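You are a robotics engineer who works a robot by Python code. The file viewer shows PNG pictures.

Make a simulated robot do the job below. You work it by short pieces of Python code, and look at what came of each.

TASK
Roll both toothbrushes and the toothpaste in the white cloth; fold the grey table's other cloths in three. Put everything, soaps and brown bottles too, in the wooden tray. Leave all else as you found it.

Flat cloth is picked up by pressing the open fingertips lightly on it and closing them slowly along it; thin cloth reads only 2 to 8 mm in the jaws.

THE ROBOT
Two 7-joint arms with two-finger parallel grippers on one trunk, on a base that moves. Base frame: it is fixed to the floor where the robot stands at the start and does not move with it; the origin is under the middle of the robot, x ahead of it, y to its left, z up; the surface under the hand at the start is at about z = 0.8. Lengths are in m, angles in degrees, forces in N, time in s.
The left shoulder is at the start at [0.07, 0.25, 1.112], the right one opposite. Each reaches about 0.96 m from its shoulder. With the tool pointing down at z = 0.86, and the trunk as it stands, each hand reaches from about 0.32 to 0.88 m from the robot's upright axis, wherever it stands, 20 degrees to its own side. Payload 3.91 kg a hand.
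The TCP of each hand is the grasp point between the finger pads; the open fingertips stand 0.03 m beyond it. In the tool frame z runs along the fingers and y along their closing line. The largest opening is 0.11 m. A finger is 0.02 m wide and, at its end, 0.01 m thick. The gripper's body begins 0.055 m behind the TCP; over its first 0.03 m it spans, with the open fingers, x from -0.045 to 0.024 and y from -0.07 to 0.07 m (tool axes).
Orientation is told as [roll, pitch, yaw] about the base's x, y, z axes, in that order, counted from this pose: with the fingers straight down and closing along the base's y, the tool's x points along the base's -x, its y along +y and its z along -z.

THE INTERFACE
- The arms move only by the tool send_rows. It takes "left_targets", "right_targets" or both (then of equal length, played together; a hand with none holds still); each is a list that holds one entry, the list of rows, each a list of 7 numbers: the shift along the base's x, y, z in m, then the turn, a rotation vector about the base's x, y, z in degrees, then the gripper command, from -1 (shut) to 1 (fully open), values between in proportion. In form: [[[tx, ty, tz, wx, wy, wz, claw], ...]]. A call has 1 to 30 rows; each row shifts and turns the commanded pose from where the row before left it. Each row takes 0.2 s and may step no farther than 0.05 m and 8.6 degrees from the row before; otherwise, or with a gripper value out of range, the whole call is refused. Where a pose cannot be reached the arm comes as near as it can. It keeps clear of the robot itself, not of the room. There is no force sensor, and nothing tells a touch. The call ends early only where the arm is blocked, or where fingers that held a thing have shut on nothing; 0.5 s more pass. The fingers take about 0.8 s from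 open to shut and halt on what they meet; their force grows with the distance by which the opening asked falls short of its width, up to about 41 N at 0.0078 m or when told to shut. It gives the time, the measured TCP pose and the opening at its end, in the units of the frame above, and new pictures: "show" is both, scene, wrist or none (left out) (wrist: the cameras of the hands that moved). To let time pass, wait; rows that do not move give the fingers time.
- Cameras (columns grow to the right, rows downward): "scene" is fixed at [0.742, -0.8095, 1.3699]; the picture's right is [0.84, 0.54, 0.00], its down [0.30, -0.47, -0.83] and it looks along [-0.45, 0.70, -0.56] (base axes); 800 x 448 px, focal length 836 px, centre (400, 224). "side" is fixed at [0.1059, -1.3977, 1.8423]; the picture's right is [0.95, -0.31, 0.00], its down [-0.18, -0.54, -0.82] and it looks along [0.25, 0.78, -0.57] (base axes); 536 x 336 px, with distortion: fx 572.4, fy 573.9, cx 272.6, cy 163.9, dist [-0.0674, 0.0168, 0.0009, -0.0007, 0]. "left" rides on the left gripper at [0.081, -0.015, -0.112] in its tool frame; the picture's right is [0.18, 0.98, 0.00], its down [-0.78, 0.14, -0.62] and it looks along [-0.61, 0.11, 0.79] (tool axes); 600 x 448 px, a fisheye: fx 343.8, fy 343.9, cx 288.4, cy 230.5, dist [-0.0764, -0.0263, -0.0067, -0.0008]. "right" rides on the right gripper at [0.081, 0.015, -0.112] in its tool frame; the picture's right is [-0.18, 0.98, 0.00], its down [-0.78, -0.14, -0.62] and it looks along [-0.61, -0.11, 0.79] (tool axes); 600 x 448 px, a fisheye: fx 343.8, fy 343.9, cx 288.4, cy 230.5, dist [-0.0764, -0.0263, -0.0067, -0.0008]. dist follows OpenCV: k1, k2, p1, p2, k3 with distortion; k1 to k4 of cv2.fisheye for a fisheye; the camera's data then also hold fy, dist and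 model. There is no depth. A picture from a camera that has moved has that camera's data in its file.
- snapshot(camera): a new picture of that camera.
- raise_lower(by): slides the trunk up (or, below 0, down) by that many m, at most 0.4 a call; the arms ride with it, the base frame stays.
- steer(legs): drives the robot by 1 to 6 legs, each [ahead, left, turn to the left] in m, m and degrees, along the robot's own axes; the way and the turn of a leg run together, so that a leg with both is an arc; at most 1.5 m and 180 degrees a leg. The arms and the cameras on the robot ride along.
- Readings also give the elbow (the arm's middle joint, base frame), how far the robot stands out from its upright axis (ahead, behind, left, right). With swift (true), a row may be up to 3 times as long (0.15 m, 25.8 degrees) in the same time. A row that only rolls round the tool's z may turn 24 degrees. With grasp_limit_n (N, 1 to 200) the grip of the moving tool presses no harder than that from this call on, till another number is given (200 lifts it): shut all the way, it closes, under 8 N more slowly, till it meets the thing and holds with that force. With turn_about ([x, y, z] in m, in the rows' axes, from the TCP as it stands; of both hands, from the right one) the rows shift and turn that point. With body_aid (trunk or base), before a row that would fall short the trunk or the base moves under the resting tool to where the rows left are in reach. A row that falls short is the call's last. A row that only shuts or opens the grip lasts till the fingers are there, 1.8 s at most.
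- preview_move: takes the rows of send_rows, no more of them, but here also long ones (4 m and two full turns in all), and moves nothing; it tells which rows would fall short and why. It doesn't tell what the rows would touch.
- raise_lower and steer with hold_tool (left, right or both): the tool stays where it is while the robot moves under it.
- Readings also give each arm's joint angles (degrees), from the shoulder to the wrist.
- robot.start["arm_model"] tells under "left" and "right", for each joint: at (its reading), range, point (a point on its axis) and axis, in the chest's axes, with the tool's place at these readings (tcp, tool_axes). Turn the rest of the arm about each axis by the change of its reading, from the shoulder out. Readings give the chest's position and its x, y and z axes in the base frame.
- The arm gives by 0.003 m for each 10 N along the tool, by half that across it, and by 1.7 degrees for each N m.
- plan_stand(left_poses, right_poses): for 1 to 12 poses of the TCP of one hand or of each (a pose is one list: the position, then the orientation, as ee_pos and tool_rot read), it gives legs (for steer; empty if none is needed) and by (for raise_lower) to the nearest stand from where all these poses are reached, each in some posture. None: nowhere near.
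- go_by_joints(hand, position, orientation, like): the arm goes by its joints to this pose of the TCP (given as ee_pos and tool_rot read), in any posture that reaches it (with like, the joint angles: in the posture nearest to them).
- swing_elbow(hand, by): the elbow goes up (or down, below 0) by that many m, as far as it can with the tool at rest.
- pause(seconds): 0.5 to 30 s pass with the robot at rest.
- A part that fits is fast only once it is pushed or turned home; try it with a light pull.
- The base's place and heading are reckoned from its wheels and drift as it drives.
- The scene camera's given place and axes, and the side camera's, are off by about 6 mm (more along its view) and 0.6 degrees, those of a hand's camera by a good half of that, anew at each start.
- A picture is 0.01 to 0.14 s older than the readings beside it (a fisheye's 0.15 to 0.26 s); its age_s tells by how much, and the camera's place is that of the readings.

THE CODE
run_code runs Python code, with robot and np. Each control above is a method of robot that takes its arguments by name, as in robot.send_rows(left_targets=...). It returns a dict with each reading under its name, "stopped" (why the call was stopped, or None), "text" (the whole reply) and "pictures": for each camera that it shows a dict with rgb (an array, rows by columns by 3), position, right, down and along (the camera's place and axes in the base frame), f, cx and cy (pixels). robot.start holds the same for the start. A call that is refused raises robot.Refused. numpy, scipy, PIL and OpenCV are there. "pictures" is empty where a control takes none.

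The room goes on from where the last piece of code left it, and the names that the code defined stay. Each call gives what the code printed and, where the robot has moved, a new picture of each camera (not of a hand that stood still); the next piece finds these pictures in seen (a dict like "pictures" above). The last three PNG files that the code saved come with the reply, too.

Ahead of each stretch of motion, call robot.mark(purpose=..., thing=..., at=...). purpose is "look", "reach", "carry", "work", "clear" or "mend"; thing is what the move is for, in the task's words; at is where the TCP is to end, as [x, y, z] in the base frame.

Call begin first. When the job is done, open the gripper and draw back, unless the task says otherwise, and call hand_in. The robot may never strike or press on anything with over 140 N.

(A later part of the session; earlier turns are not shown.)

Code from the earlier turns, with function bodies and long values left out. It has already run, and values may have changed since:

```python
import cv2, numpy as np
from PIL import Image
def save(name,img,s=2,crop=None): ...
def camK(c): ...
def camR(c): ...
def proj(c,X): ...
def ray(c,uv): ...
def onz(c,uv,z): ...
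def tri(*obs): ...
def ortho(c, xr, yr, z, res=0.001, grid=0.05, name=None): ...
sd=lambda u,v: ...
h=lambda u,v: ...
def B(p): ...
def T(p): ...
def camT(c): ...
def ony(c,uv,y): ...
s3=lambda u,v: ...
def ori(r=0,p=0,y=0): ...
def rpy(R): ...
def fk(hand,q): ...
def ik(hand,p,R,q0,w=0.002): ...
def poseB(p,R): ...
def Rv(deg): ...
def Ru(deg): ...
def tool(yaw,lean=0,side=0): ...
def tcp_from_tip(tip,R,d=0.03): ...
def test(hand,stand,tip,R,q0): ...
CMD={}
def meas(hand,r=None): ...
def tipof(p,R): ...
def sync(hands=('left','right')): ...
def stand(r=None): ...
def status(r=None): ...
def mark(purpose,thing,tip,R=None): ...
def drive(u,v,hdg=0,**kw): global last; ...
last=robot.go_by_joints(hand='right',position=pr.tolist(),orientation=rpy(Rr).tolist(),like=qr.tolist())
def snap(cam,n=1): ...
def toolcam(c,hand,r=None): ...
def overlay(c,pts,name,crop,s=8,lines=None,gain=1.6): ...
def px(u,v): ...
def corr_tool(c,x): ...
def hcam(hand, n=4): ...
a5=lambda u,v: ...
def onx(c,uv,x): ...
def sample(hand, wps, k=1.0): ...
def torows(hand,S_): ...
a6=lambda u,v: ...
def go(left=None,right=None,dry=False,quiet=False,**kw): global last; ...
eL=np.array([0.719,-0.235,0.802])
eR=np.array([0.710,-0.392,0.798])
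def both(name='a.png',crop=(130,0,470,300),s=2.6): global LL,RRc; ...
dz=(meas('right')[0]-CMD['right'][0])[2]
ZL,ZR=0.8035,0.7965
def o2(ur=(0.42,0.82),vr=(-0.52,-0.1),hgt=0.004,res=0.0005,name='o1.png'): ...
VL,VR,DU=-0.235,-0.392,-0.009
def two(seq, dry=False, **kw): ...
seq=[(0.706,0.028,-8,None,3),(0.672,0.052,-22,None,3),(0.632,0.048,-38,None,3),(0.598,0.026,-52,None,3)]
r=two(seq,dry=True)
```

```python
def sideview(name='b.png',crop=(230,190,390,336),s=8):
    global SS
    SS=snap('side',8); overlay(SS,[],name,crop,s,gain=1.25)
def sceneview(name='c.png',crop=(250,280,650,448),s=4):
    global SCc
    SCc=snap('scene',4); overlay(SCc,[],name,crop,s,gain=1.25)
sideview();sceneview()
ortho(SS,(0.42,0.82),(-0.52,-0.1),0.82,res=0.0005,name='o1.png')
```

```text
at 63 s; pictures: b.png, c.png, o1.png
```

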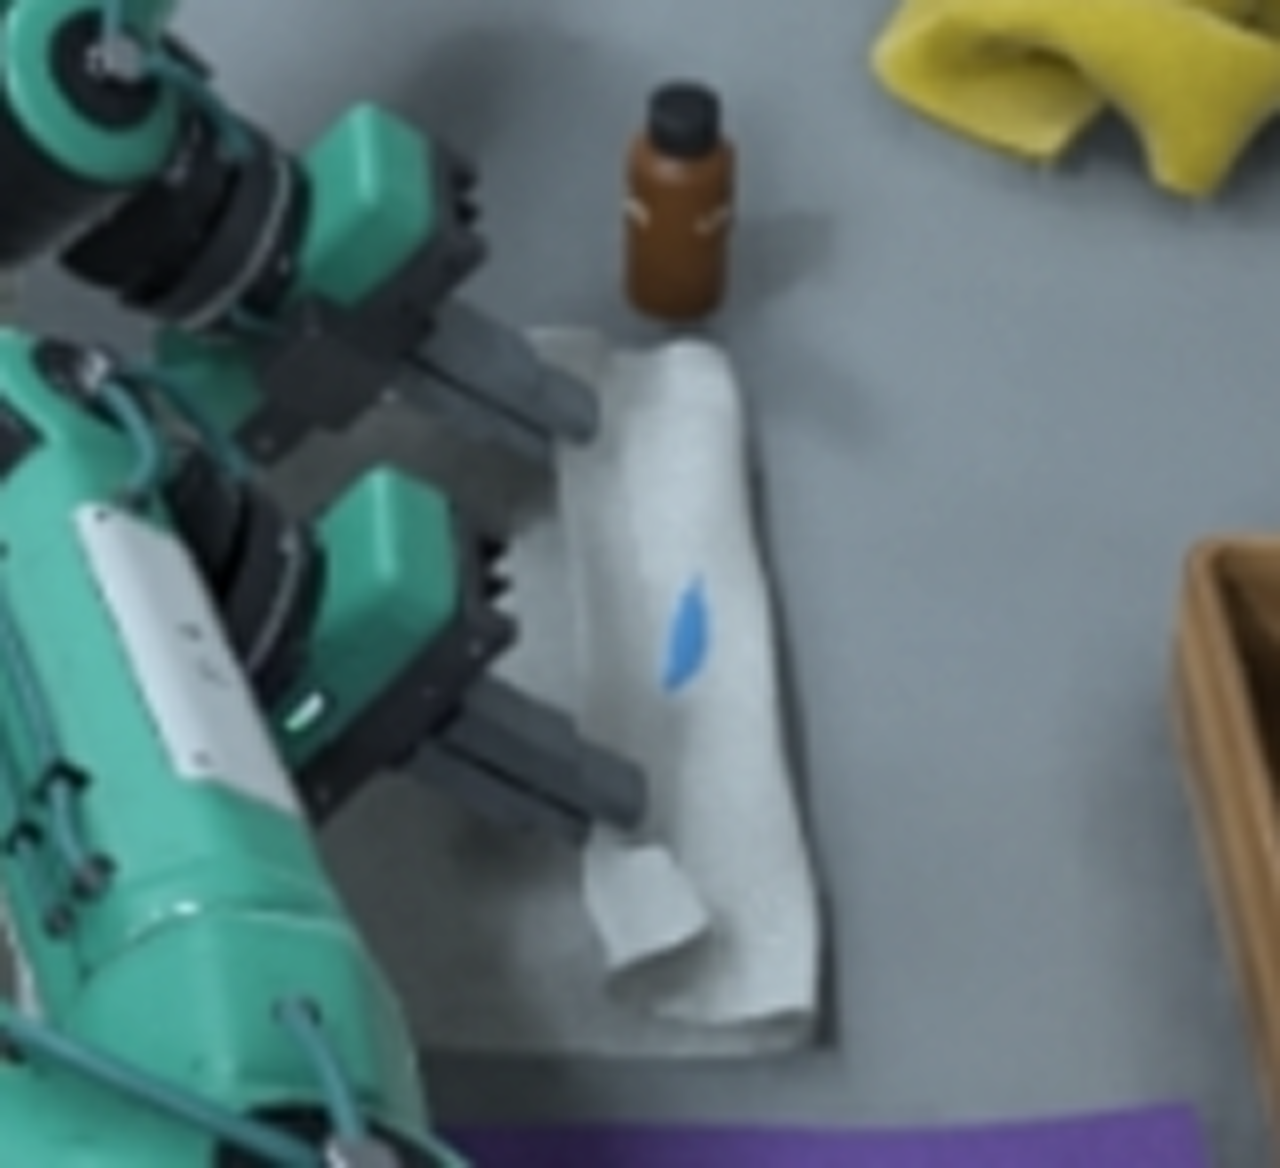

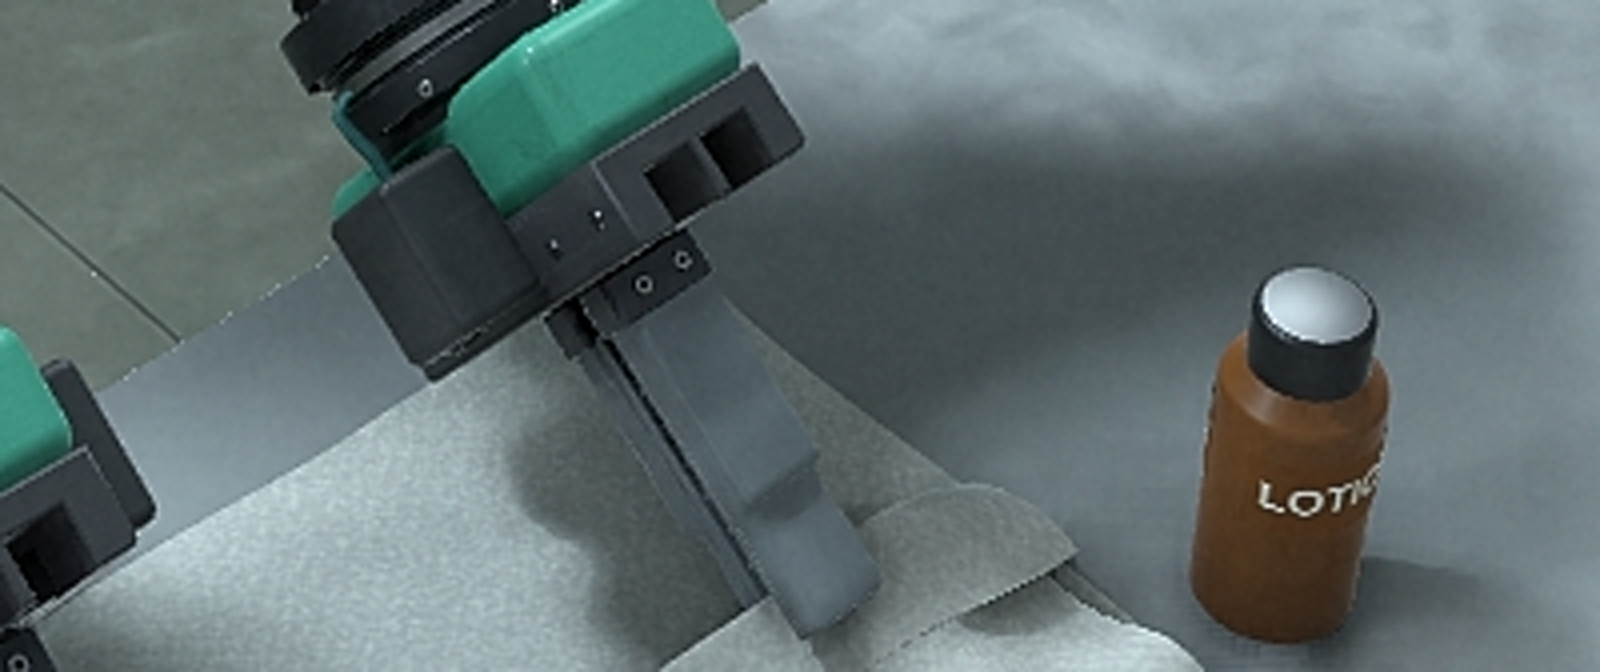

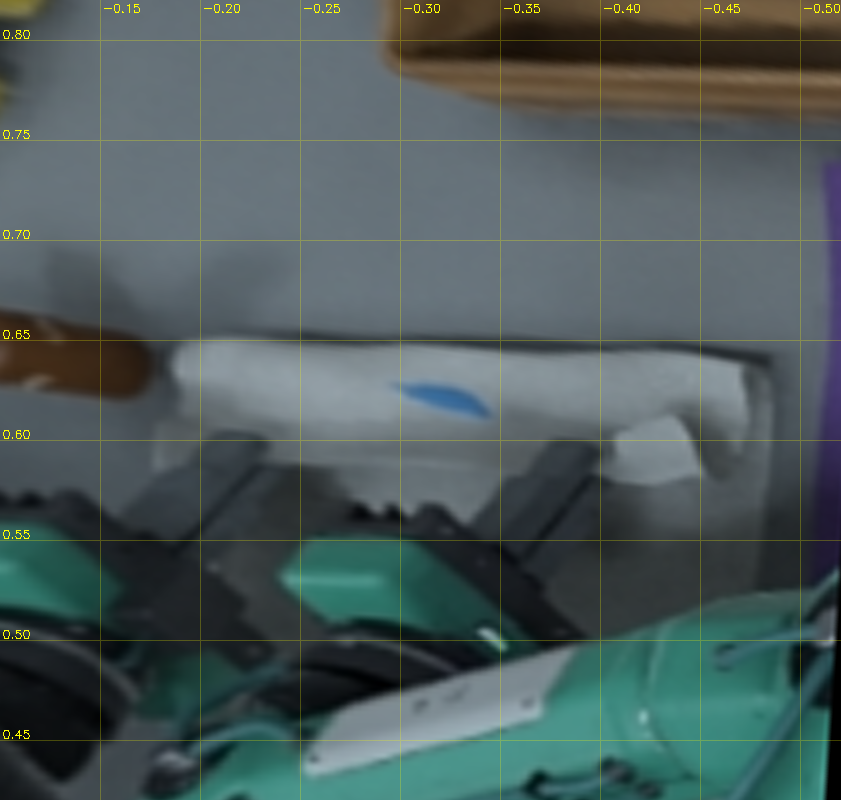

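```python
mark('work','white cloth',(0.572,VL,0.817),tool(-90,-52))
two([(0.574,0.016,-54,None,3)],quiet=True)
mark('clear','white cloth',(0.60,VL,0.87),tool(-90,10))
two([(0.574,0.019,-54,0.016,1),(0.574,0.019,-54,0.016,1),(0.555,0.034,-50,0.02,3),(0.56,0.06,-25,0.04,3),(0.60,0.07,10,0.06,5)])
both(crop=(60,0,540,320),s=1.9);sideview();o2(hgt=0.012)
```

```text
t 68.2 stopped None stand [ 0.056 -0.315 -0.072] chest z 1.1158
 left tip [ 0.5991 -0.2354  0.8733] rpy [-10.2  -0.1 -90. ] w 0.0601 q [ 85  28 -87  98  95 -94 -20] elb [0.48 0.1  1.09] meas-cmd [-0.0008 -0.0003 -0.0002] 0.2
 right tip [ 0.5904 -0.393   0.8665] rpy [10.   0.1 89.7] w 0.0601 q [ 83  28 -86  99  94 -95 -18] elb [ 0.48 -0.74  1.08] meas-cmd [-0.0006 -0.0009 -0.    ] 0.3
at 68 s; pictures: scene, right, left, side, a.png, b.png, o1.png
```

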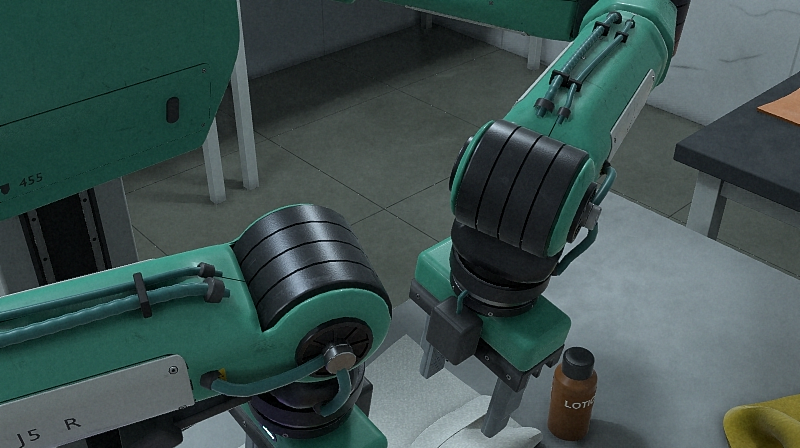

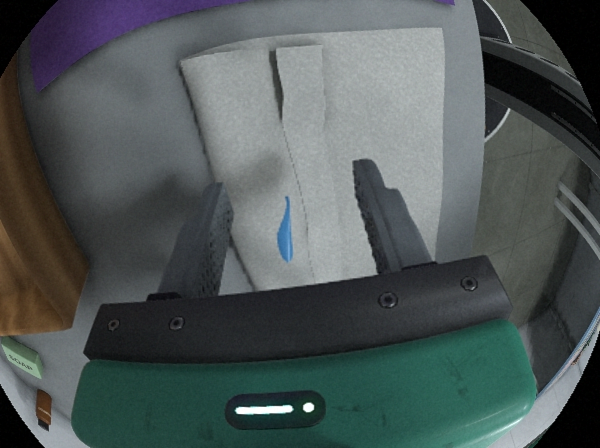

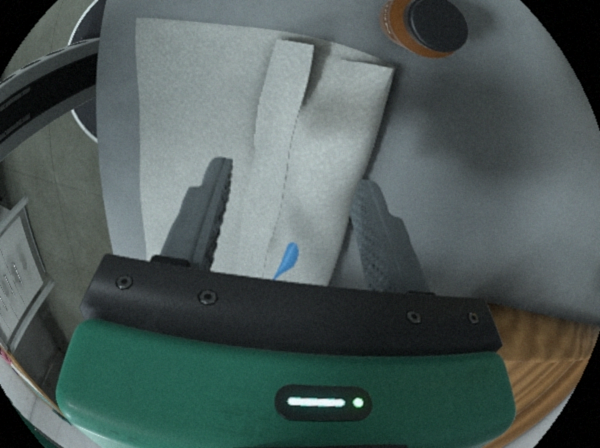

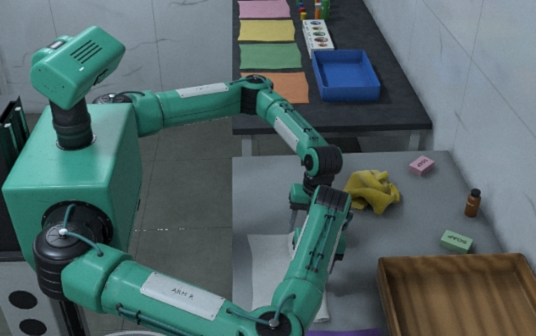

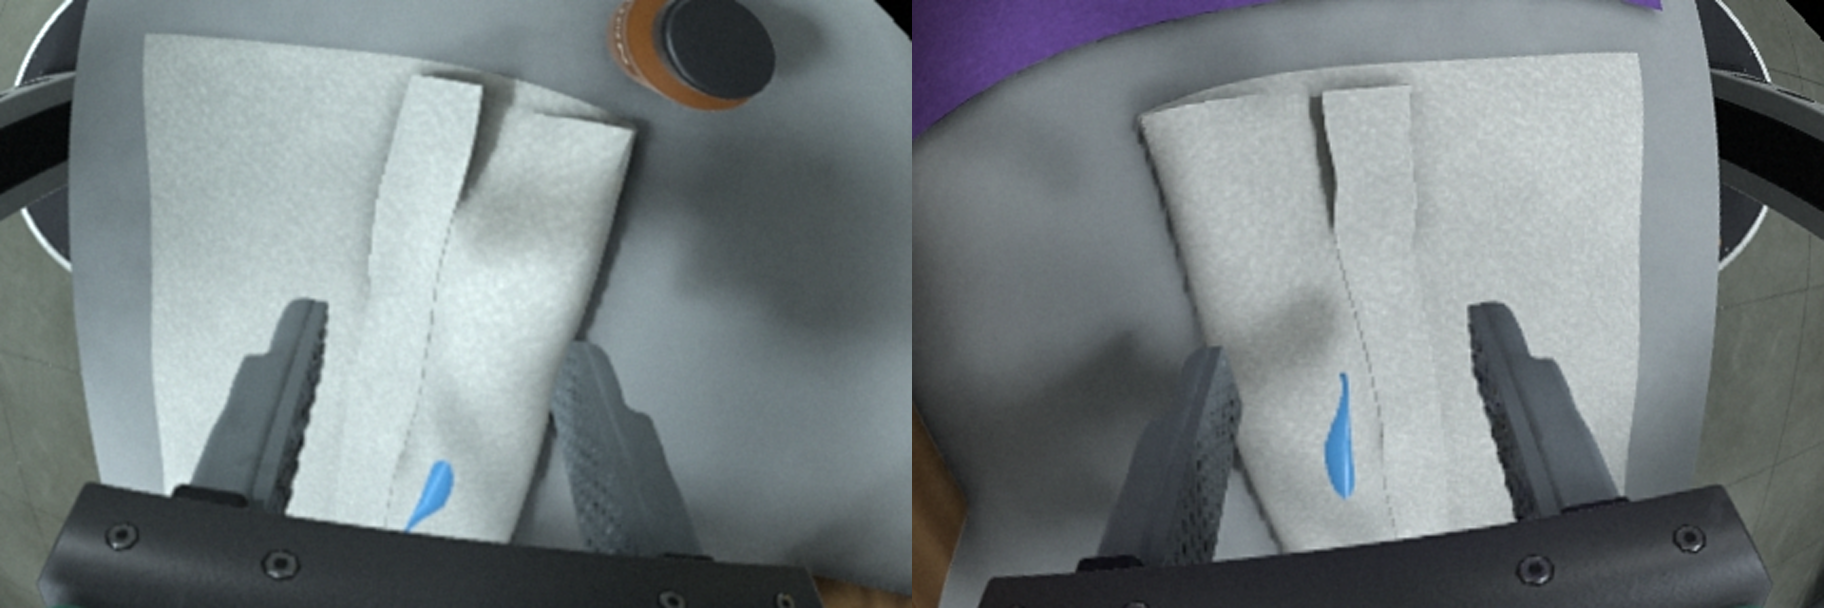

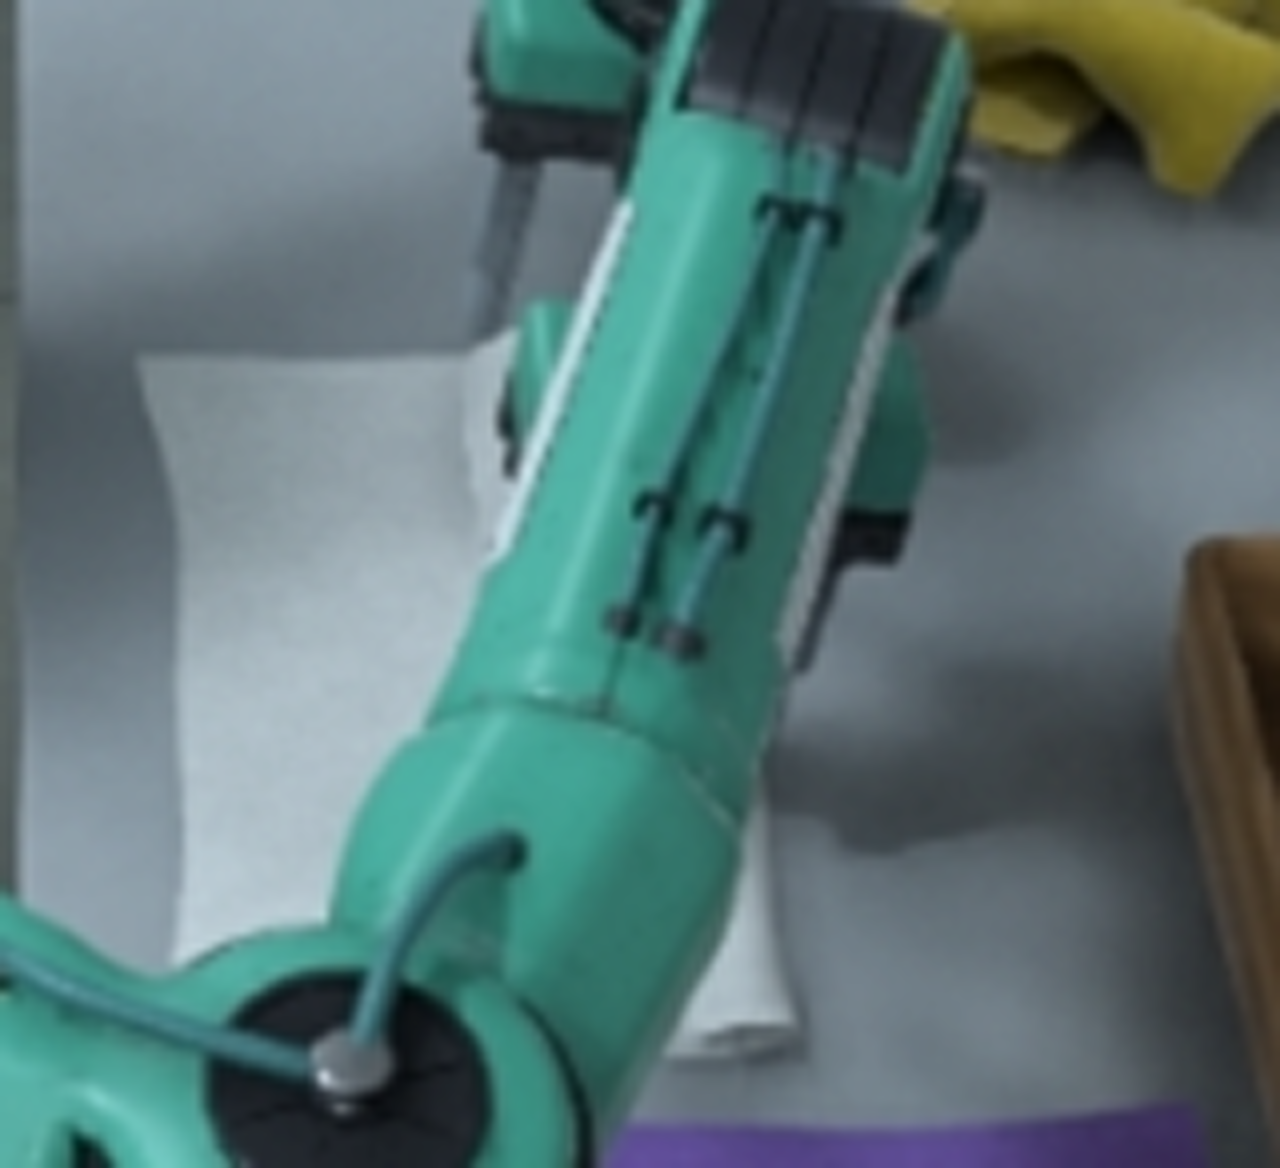

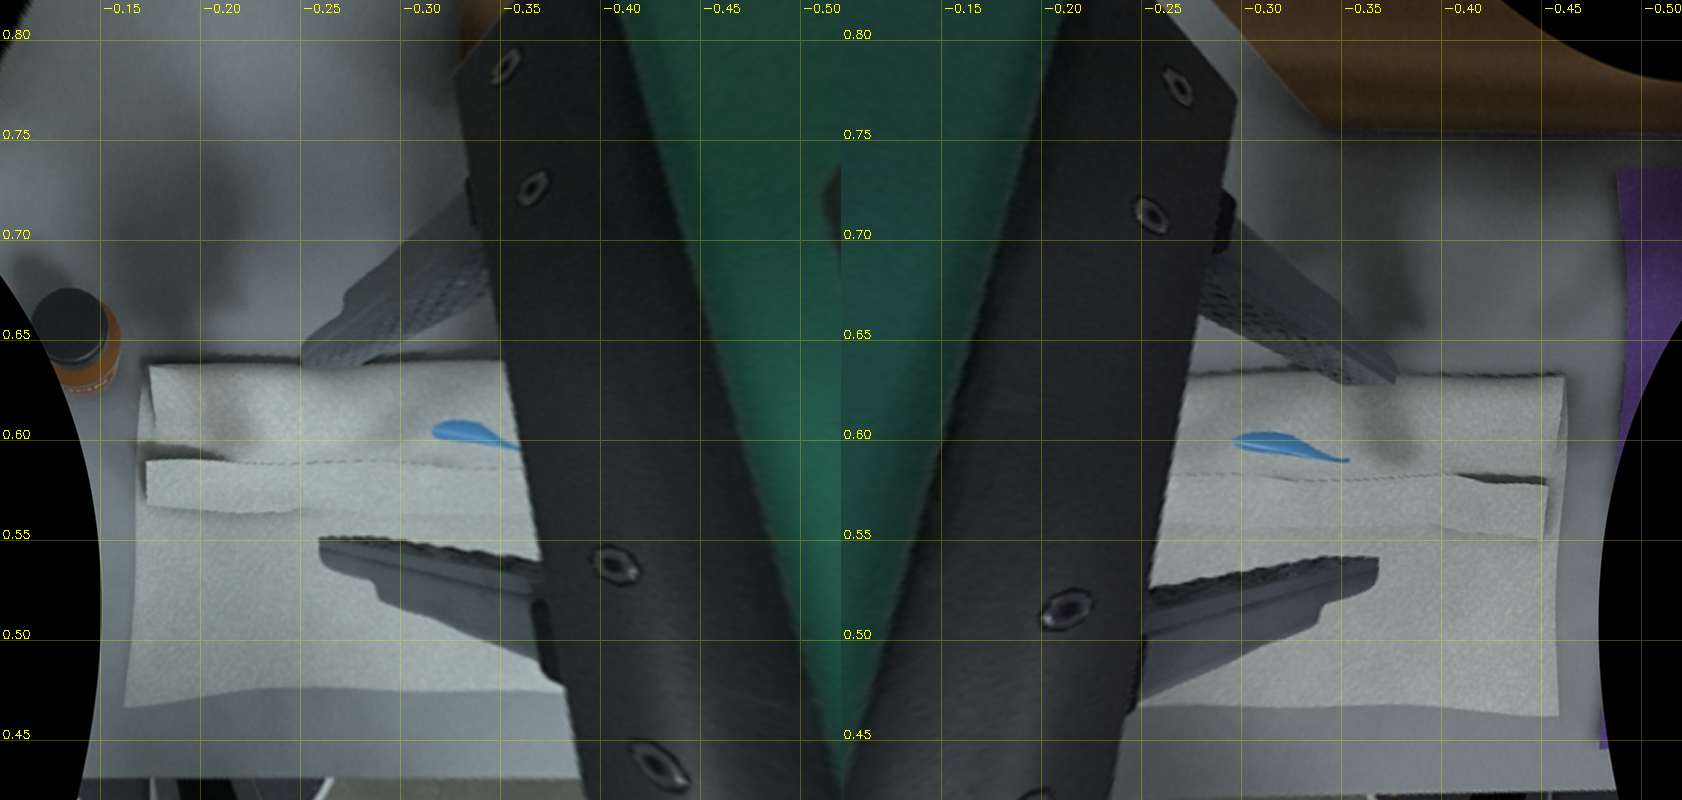

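```python
HV={'left':-0.263,'right':-0.378};HS={'left':-3,'right':10};HY={'left':-90,'right':90}
HOFF={'left':np.array([0,0,ZL]),'right':np.array([-0.007,0,ZR])}
def rp(hand,u,hh,lean,depth=0.0,w=None,n=1,lat=0.0):
    a=np.radians(lean); ax=np.array([-np.sin(a),0,-np.cos(a)]); nr=np.array([np.cos(a),0,-np.sin(a)])
    return (np.array([u,HV[hand],hh])+HOFF[hand]+ax*depth+nr*lat,tool(HY[hand],lean,HS[hand]),w,n)
def rb(seq,**kw): return go([rp('left',*s) for s in seq],[rp('right',*s) for s in seq],**kw)
seq=[(0.601,0.04,4,0,0.09,3),(0.601,0.0058,1,0,0.09,3)]
r=rb(seq+[(0.60,0.035,-35,0,0.09,5),(0.60,0.035,-70,0,0.09,5)],dry=True)
if 'every row' in r['text']:
    mark('reach','white cloth with toothbrushes and toothpaste',(0.601,-0.263,0.809))
    rb(seq)
    both(crop=(60,0,540,320),s=1.9)
```

```text
17 rows: every row is in reach
t 69.9 stopped None stand [ 0.056 -0.315 -0.072] chest z 1.1153
 left tip [ 0.6004 -0.2638  0.8097] rpy [ -1.2  -2.9 -89.8] w 0.0900 q [ 81  27 -91 102  83 -84 -15] elb [0.48 0.1  1.06] meas-cmd [-0.0005 -0.0009  0.0004] 0.3
 right tip [ 0.5935 -0.379   0.8027] rpy [  1.1 -10.1  89.6] w 0.0902 q [ 76  32 -87 105  82 -80 -18] elb [ 0.46 -0.76  1.03] meas-cmd [-0.0005 -0.001   0.0004] 0.2
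at 70 s; pictures: scene, right, left, side, a.png
```

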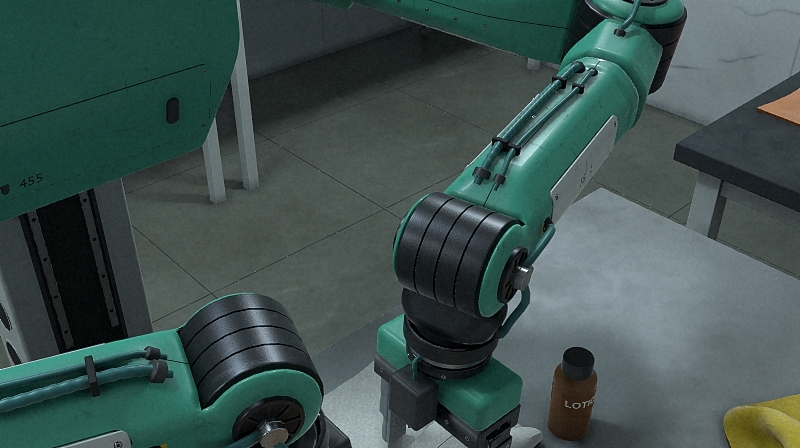

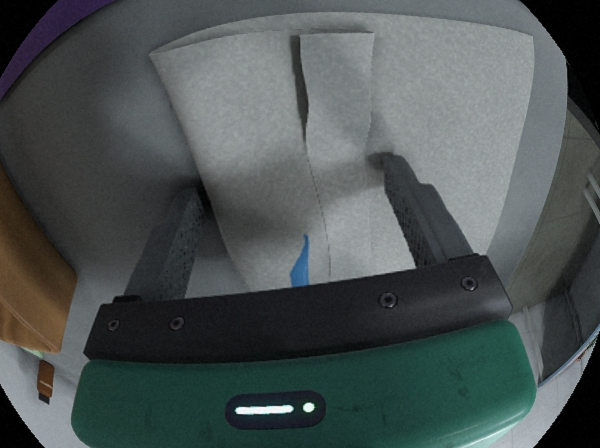

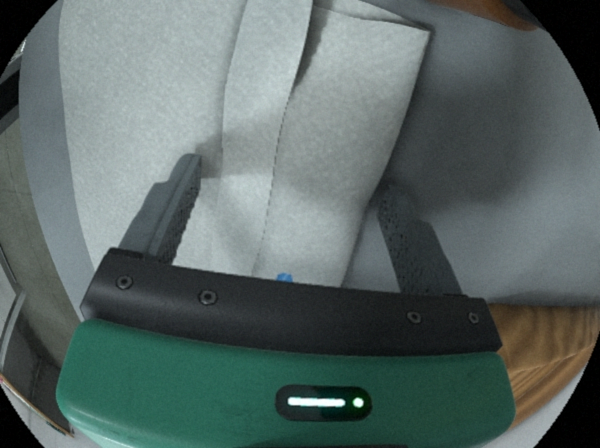

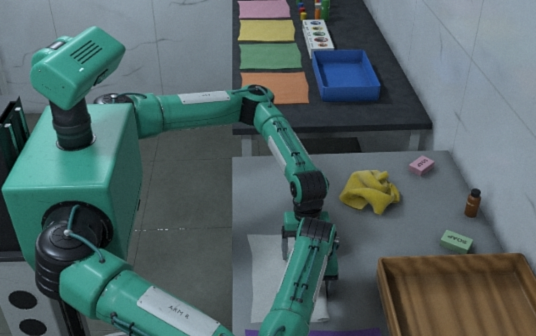

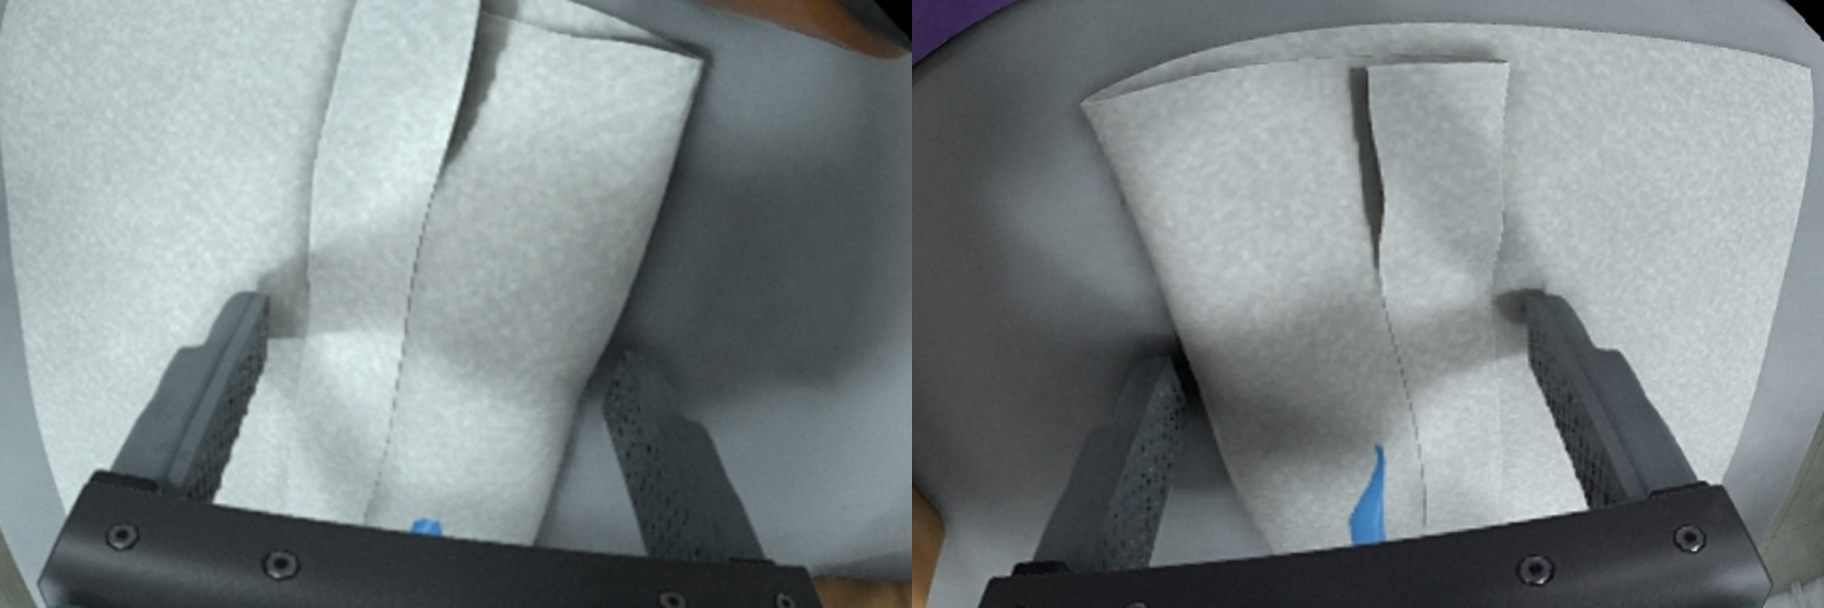

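```python
mark('work','white cloth with toothbrushes and toothpaste',(0.607,-0.263,0.808))
rb([(0.607,0.0045,1,0,0.055,5)],grasp_limit_n=7,quiet=True)
rb([(0.607,0.0045,1,0,0.0,1)])
both(crop=(60,0,540,320),s=1.9)
```

```text
t 75.7 stopped None stand [ 0.056 -0.315 -0.072] chest z 1.1153
 left tip [ 0.6064 -0.2638  0.8082] rpy [ -1.   -3.  -89.9] w 0.0221 q [ 81  27 -91 100  83 -84 -16] elb [0.48 0.1  1.06] meas-cmd [-0.0006 -0.0008  0.0002] 0.1
 right tip [ 0.5994 -0.3792  0.8016] rpy [  1.1 -10.   89.7] w 0.0169 q [ 76  32 -87 103  82 -80 -19] elb [ 0.46 -0.76  1.03] meas-cmd [-0.0005 -0.0012  0.0006] 0.1
at 76 s; pictures: scene, right, left, side, a.png
```

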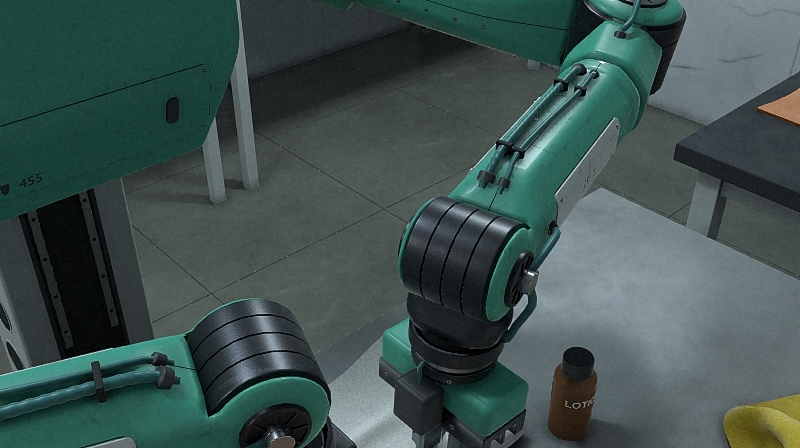

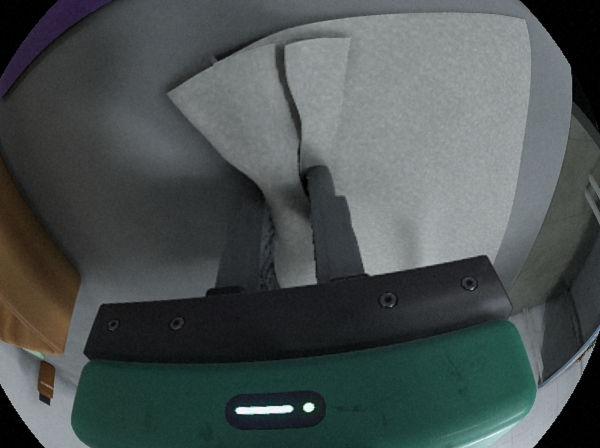

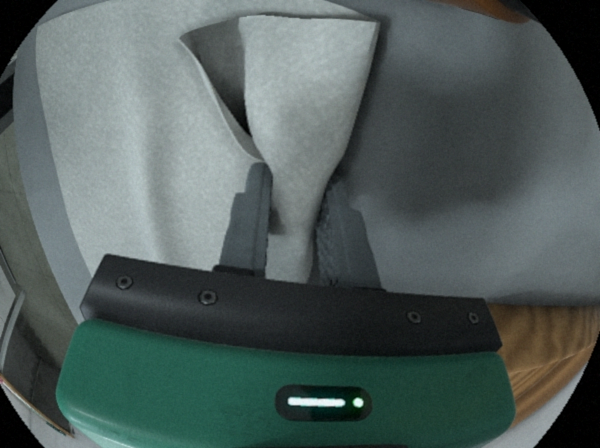

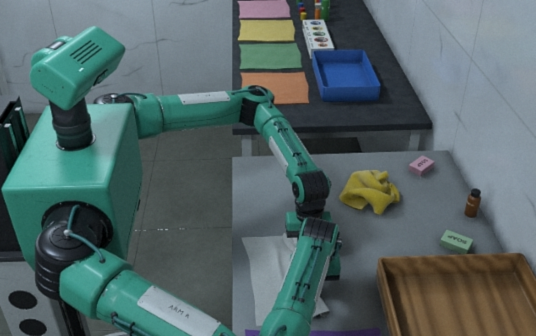

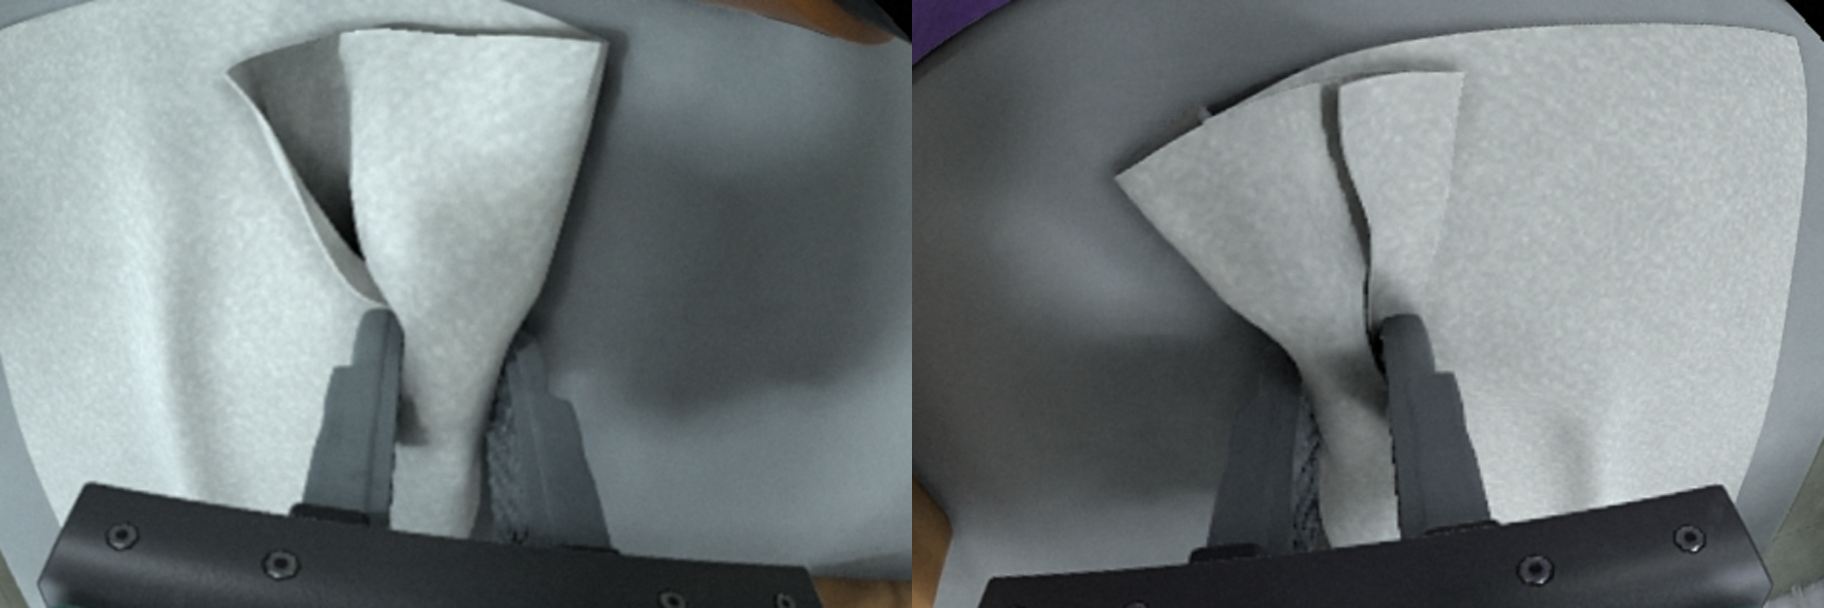

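```python
sideview();sceneview()
a=overlay(LL,[],None,(180,100,400,300),4,gain=1.5);b=overlay(RRc,[],None,(180,100,400,300),4,gain=1.7)
Image.fromarray(np.hstack([a,b])).save('a.png')
```

```text
at 76 s; pictures: b.png, c.png, a.png
```

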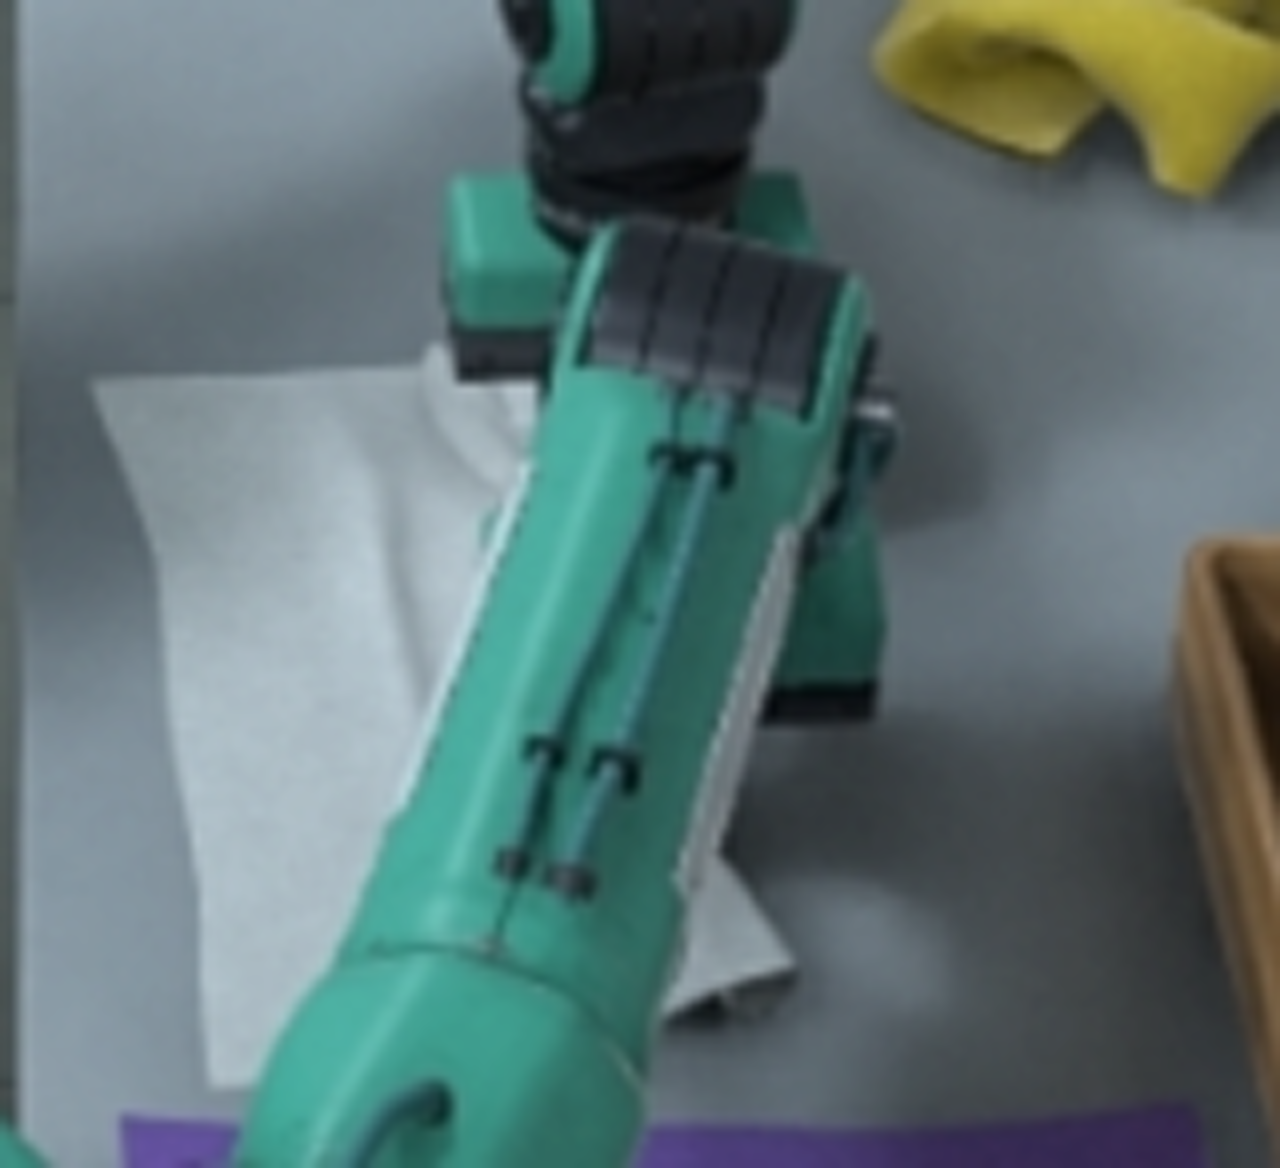

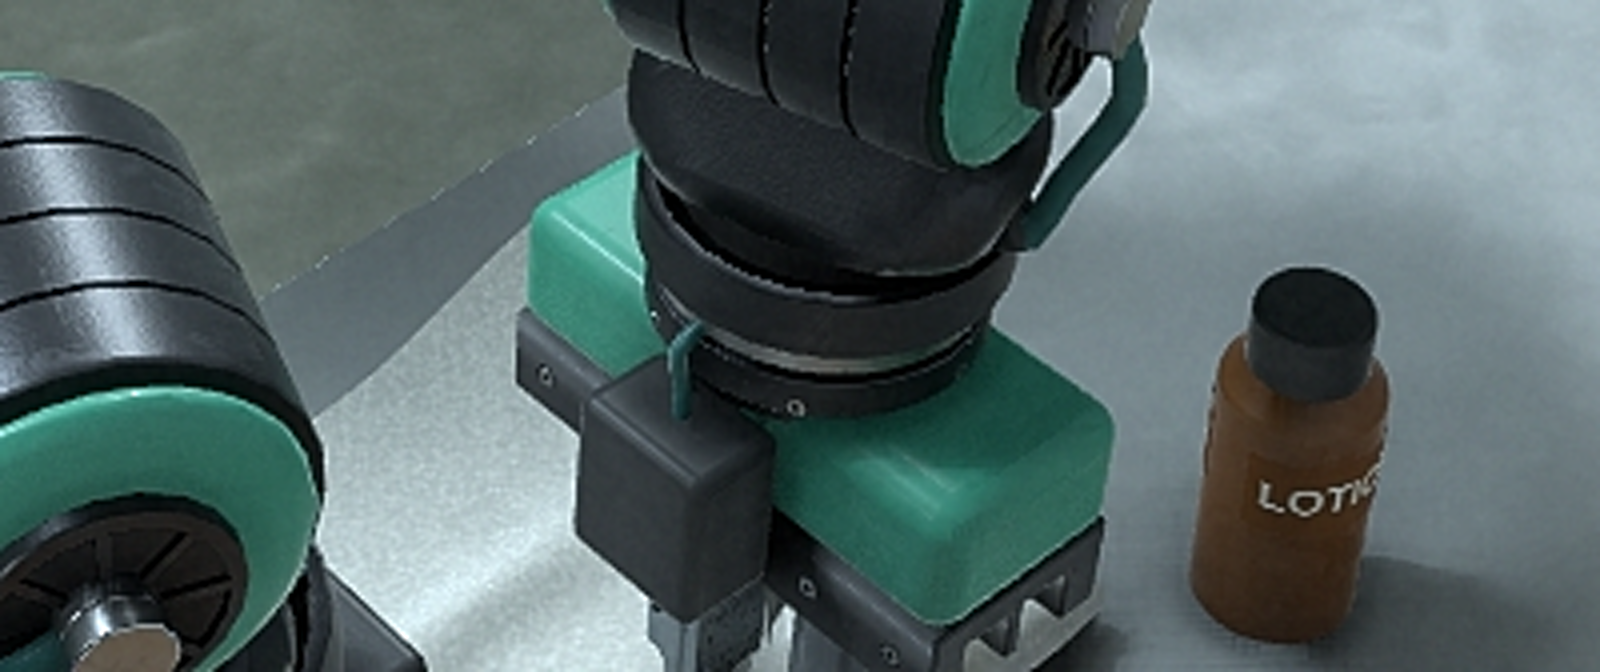

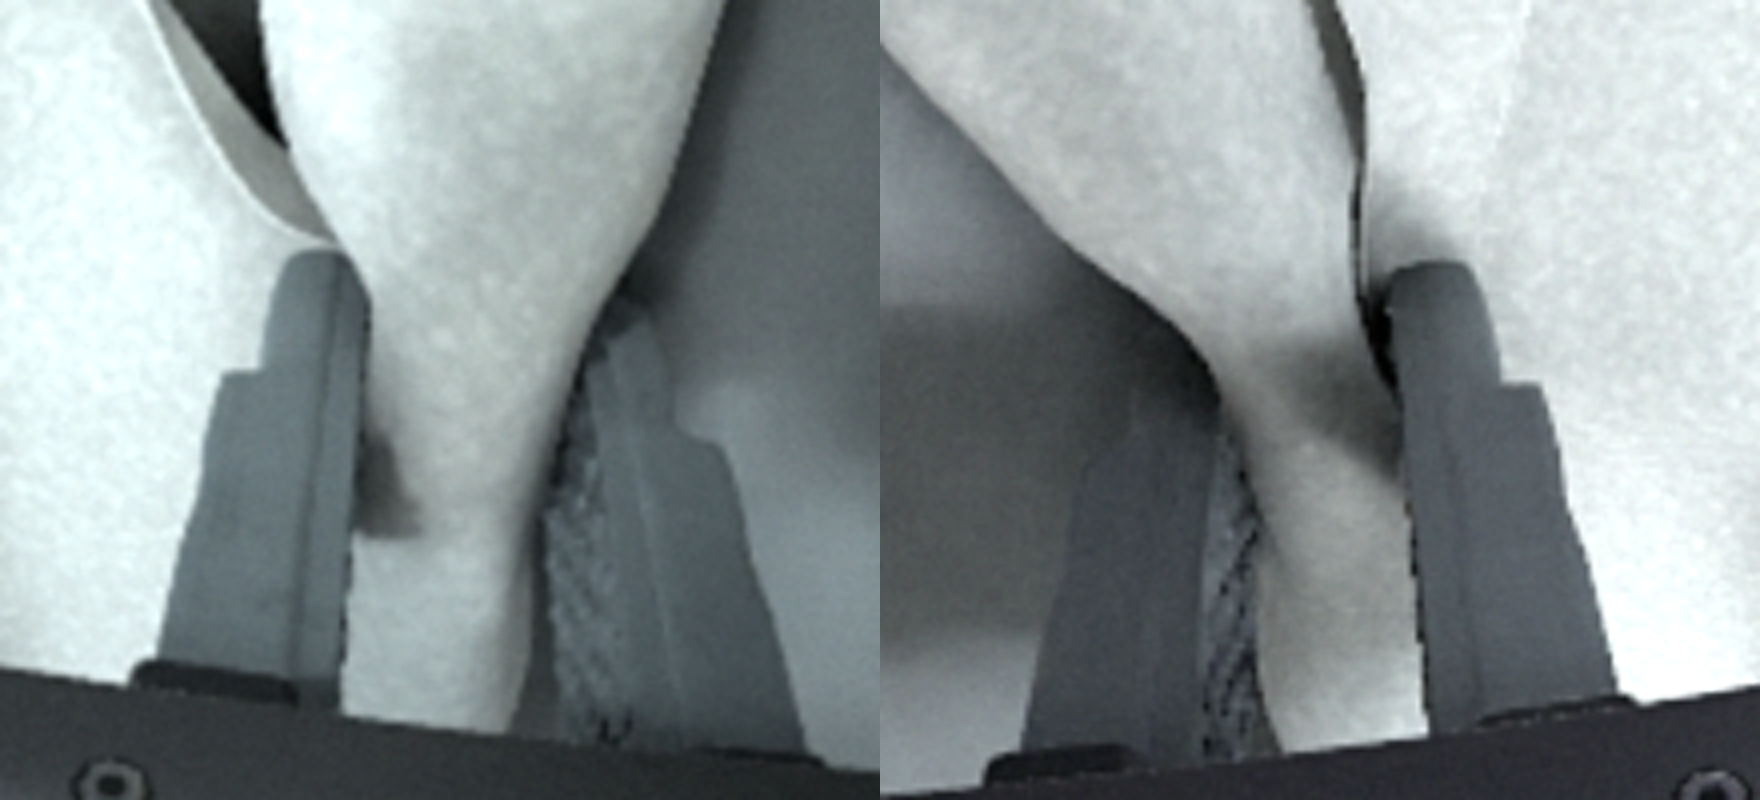

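```python
def turn(uf,leans,fwd=0.006,n=3):
    lw=[];rw=[]
    for i,ln in enumerate(leans):
        k=(i+1)/len(leans)
        for hd,L in (('left',lw),('right',rw)):
            w=last[hd+'_width']
            L.append(rp(hd,uf-fwd*k+(last['left_width']-w)/2*(1-k),0.005+0.009*abs(np.sin(np.radians(ln))),ln,0,None,n,lat=w/2))
    return lw,rw
uf=0.607-0.011
lw,rw=turn(uf,[-20,-42,-61])
mark('work','white cloth with toothbrushes and toothpaste',lw[-1][0],lw[-1][1])
go(lw,rw)
both(crop=(60,0,540,320),s=1.9);sideview();sceneview()
```

```text
t 78.0 stopped None stand [ 0.056 -0.315 -0.072] chest z 1.1159
 left tip [ 0.5941 -0.2637  0.8258] rpy [ 61.2  -1.5 -92.6] w 0.0216 q [  77   27 -110  127    4  -94   19] elb [0.48 0.1  1.02] meas-cmd [-0.0013 -0.0007 -0.0004] 0.2
 right tip [ 0.5862 -0.3788  0.8173] rpy [-61.6  -4.9  98.7] w 0.0153 q [  67   35 -103  130   -4  -84   11] elb [ 0.43 -0.78  0.98] meas-cmd [-0.001  -0.0008  0.0004] 0.2
at 78 s; pictures: scene, right, left, side, a.png, b.png, c.png
```

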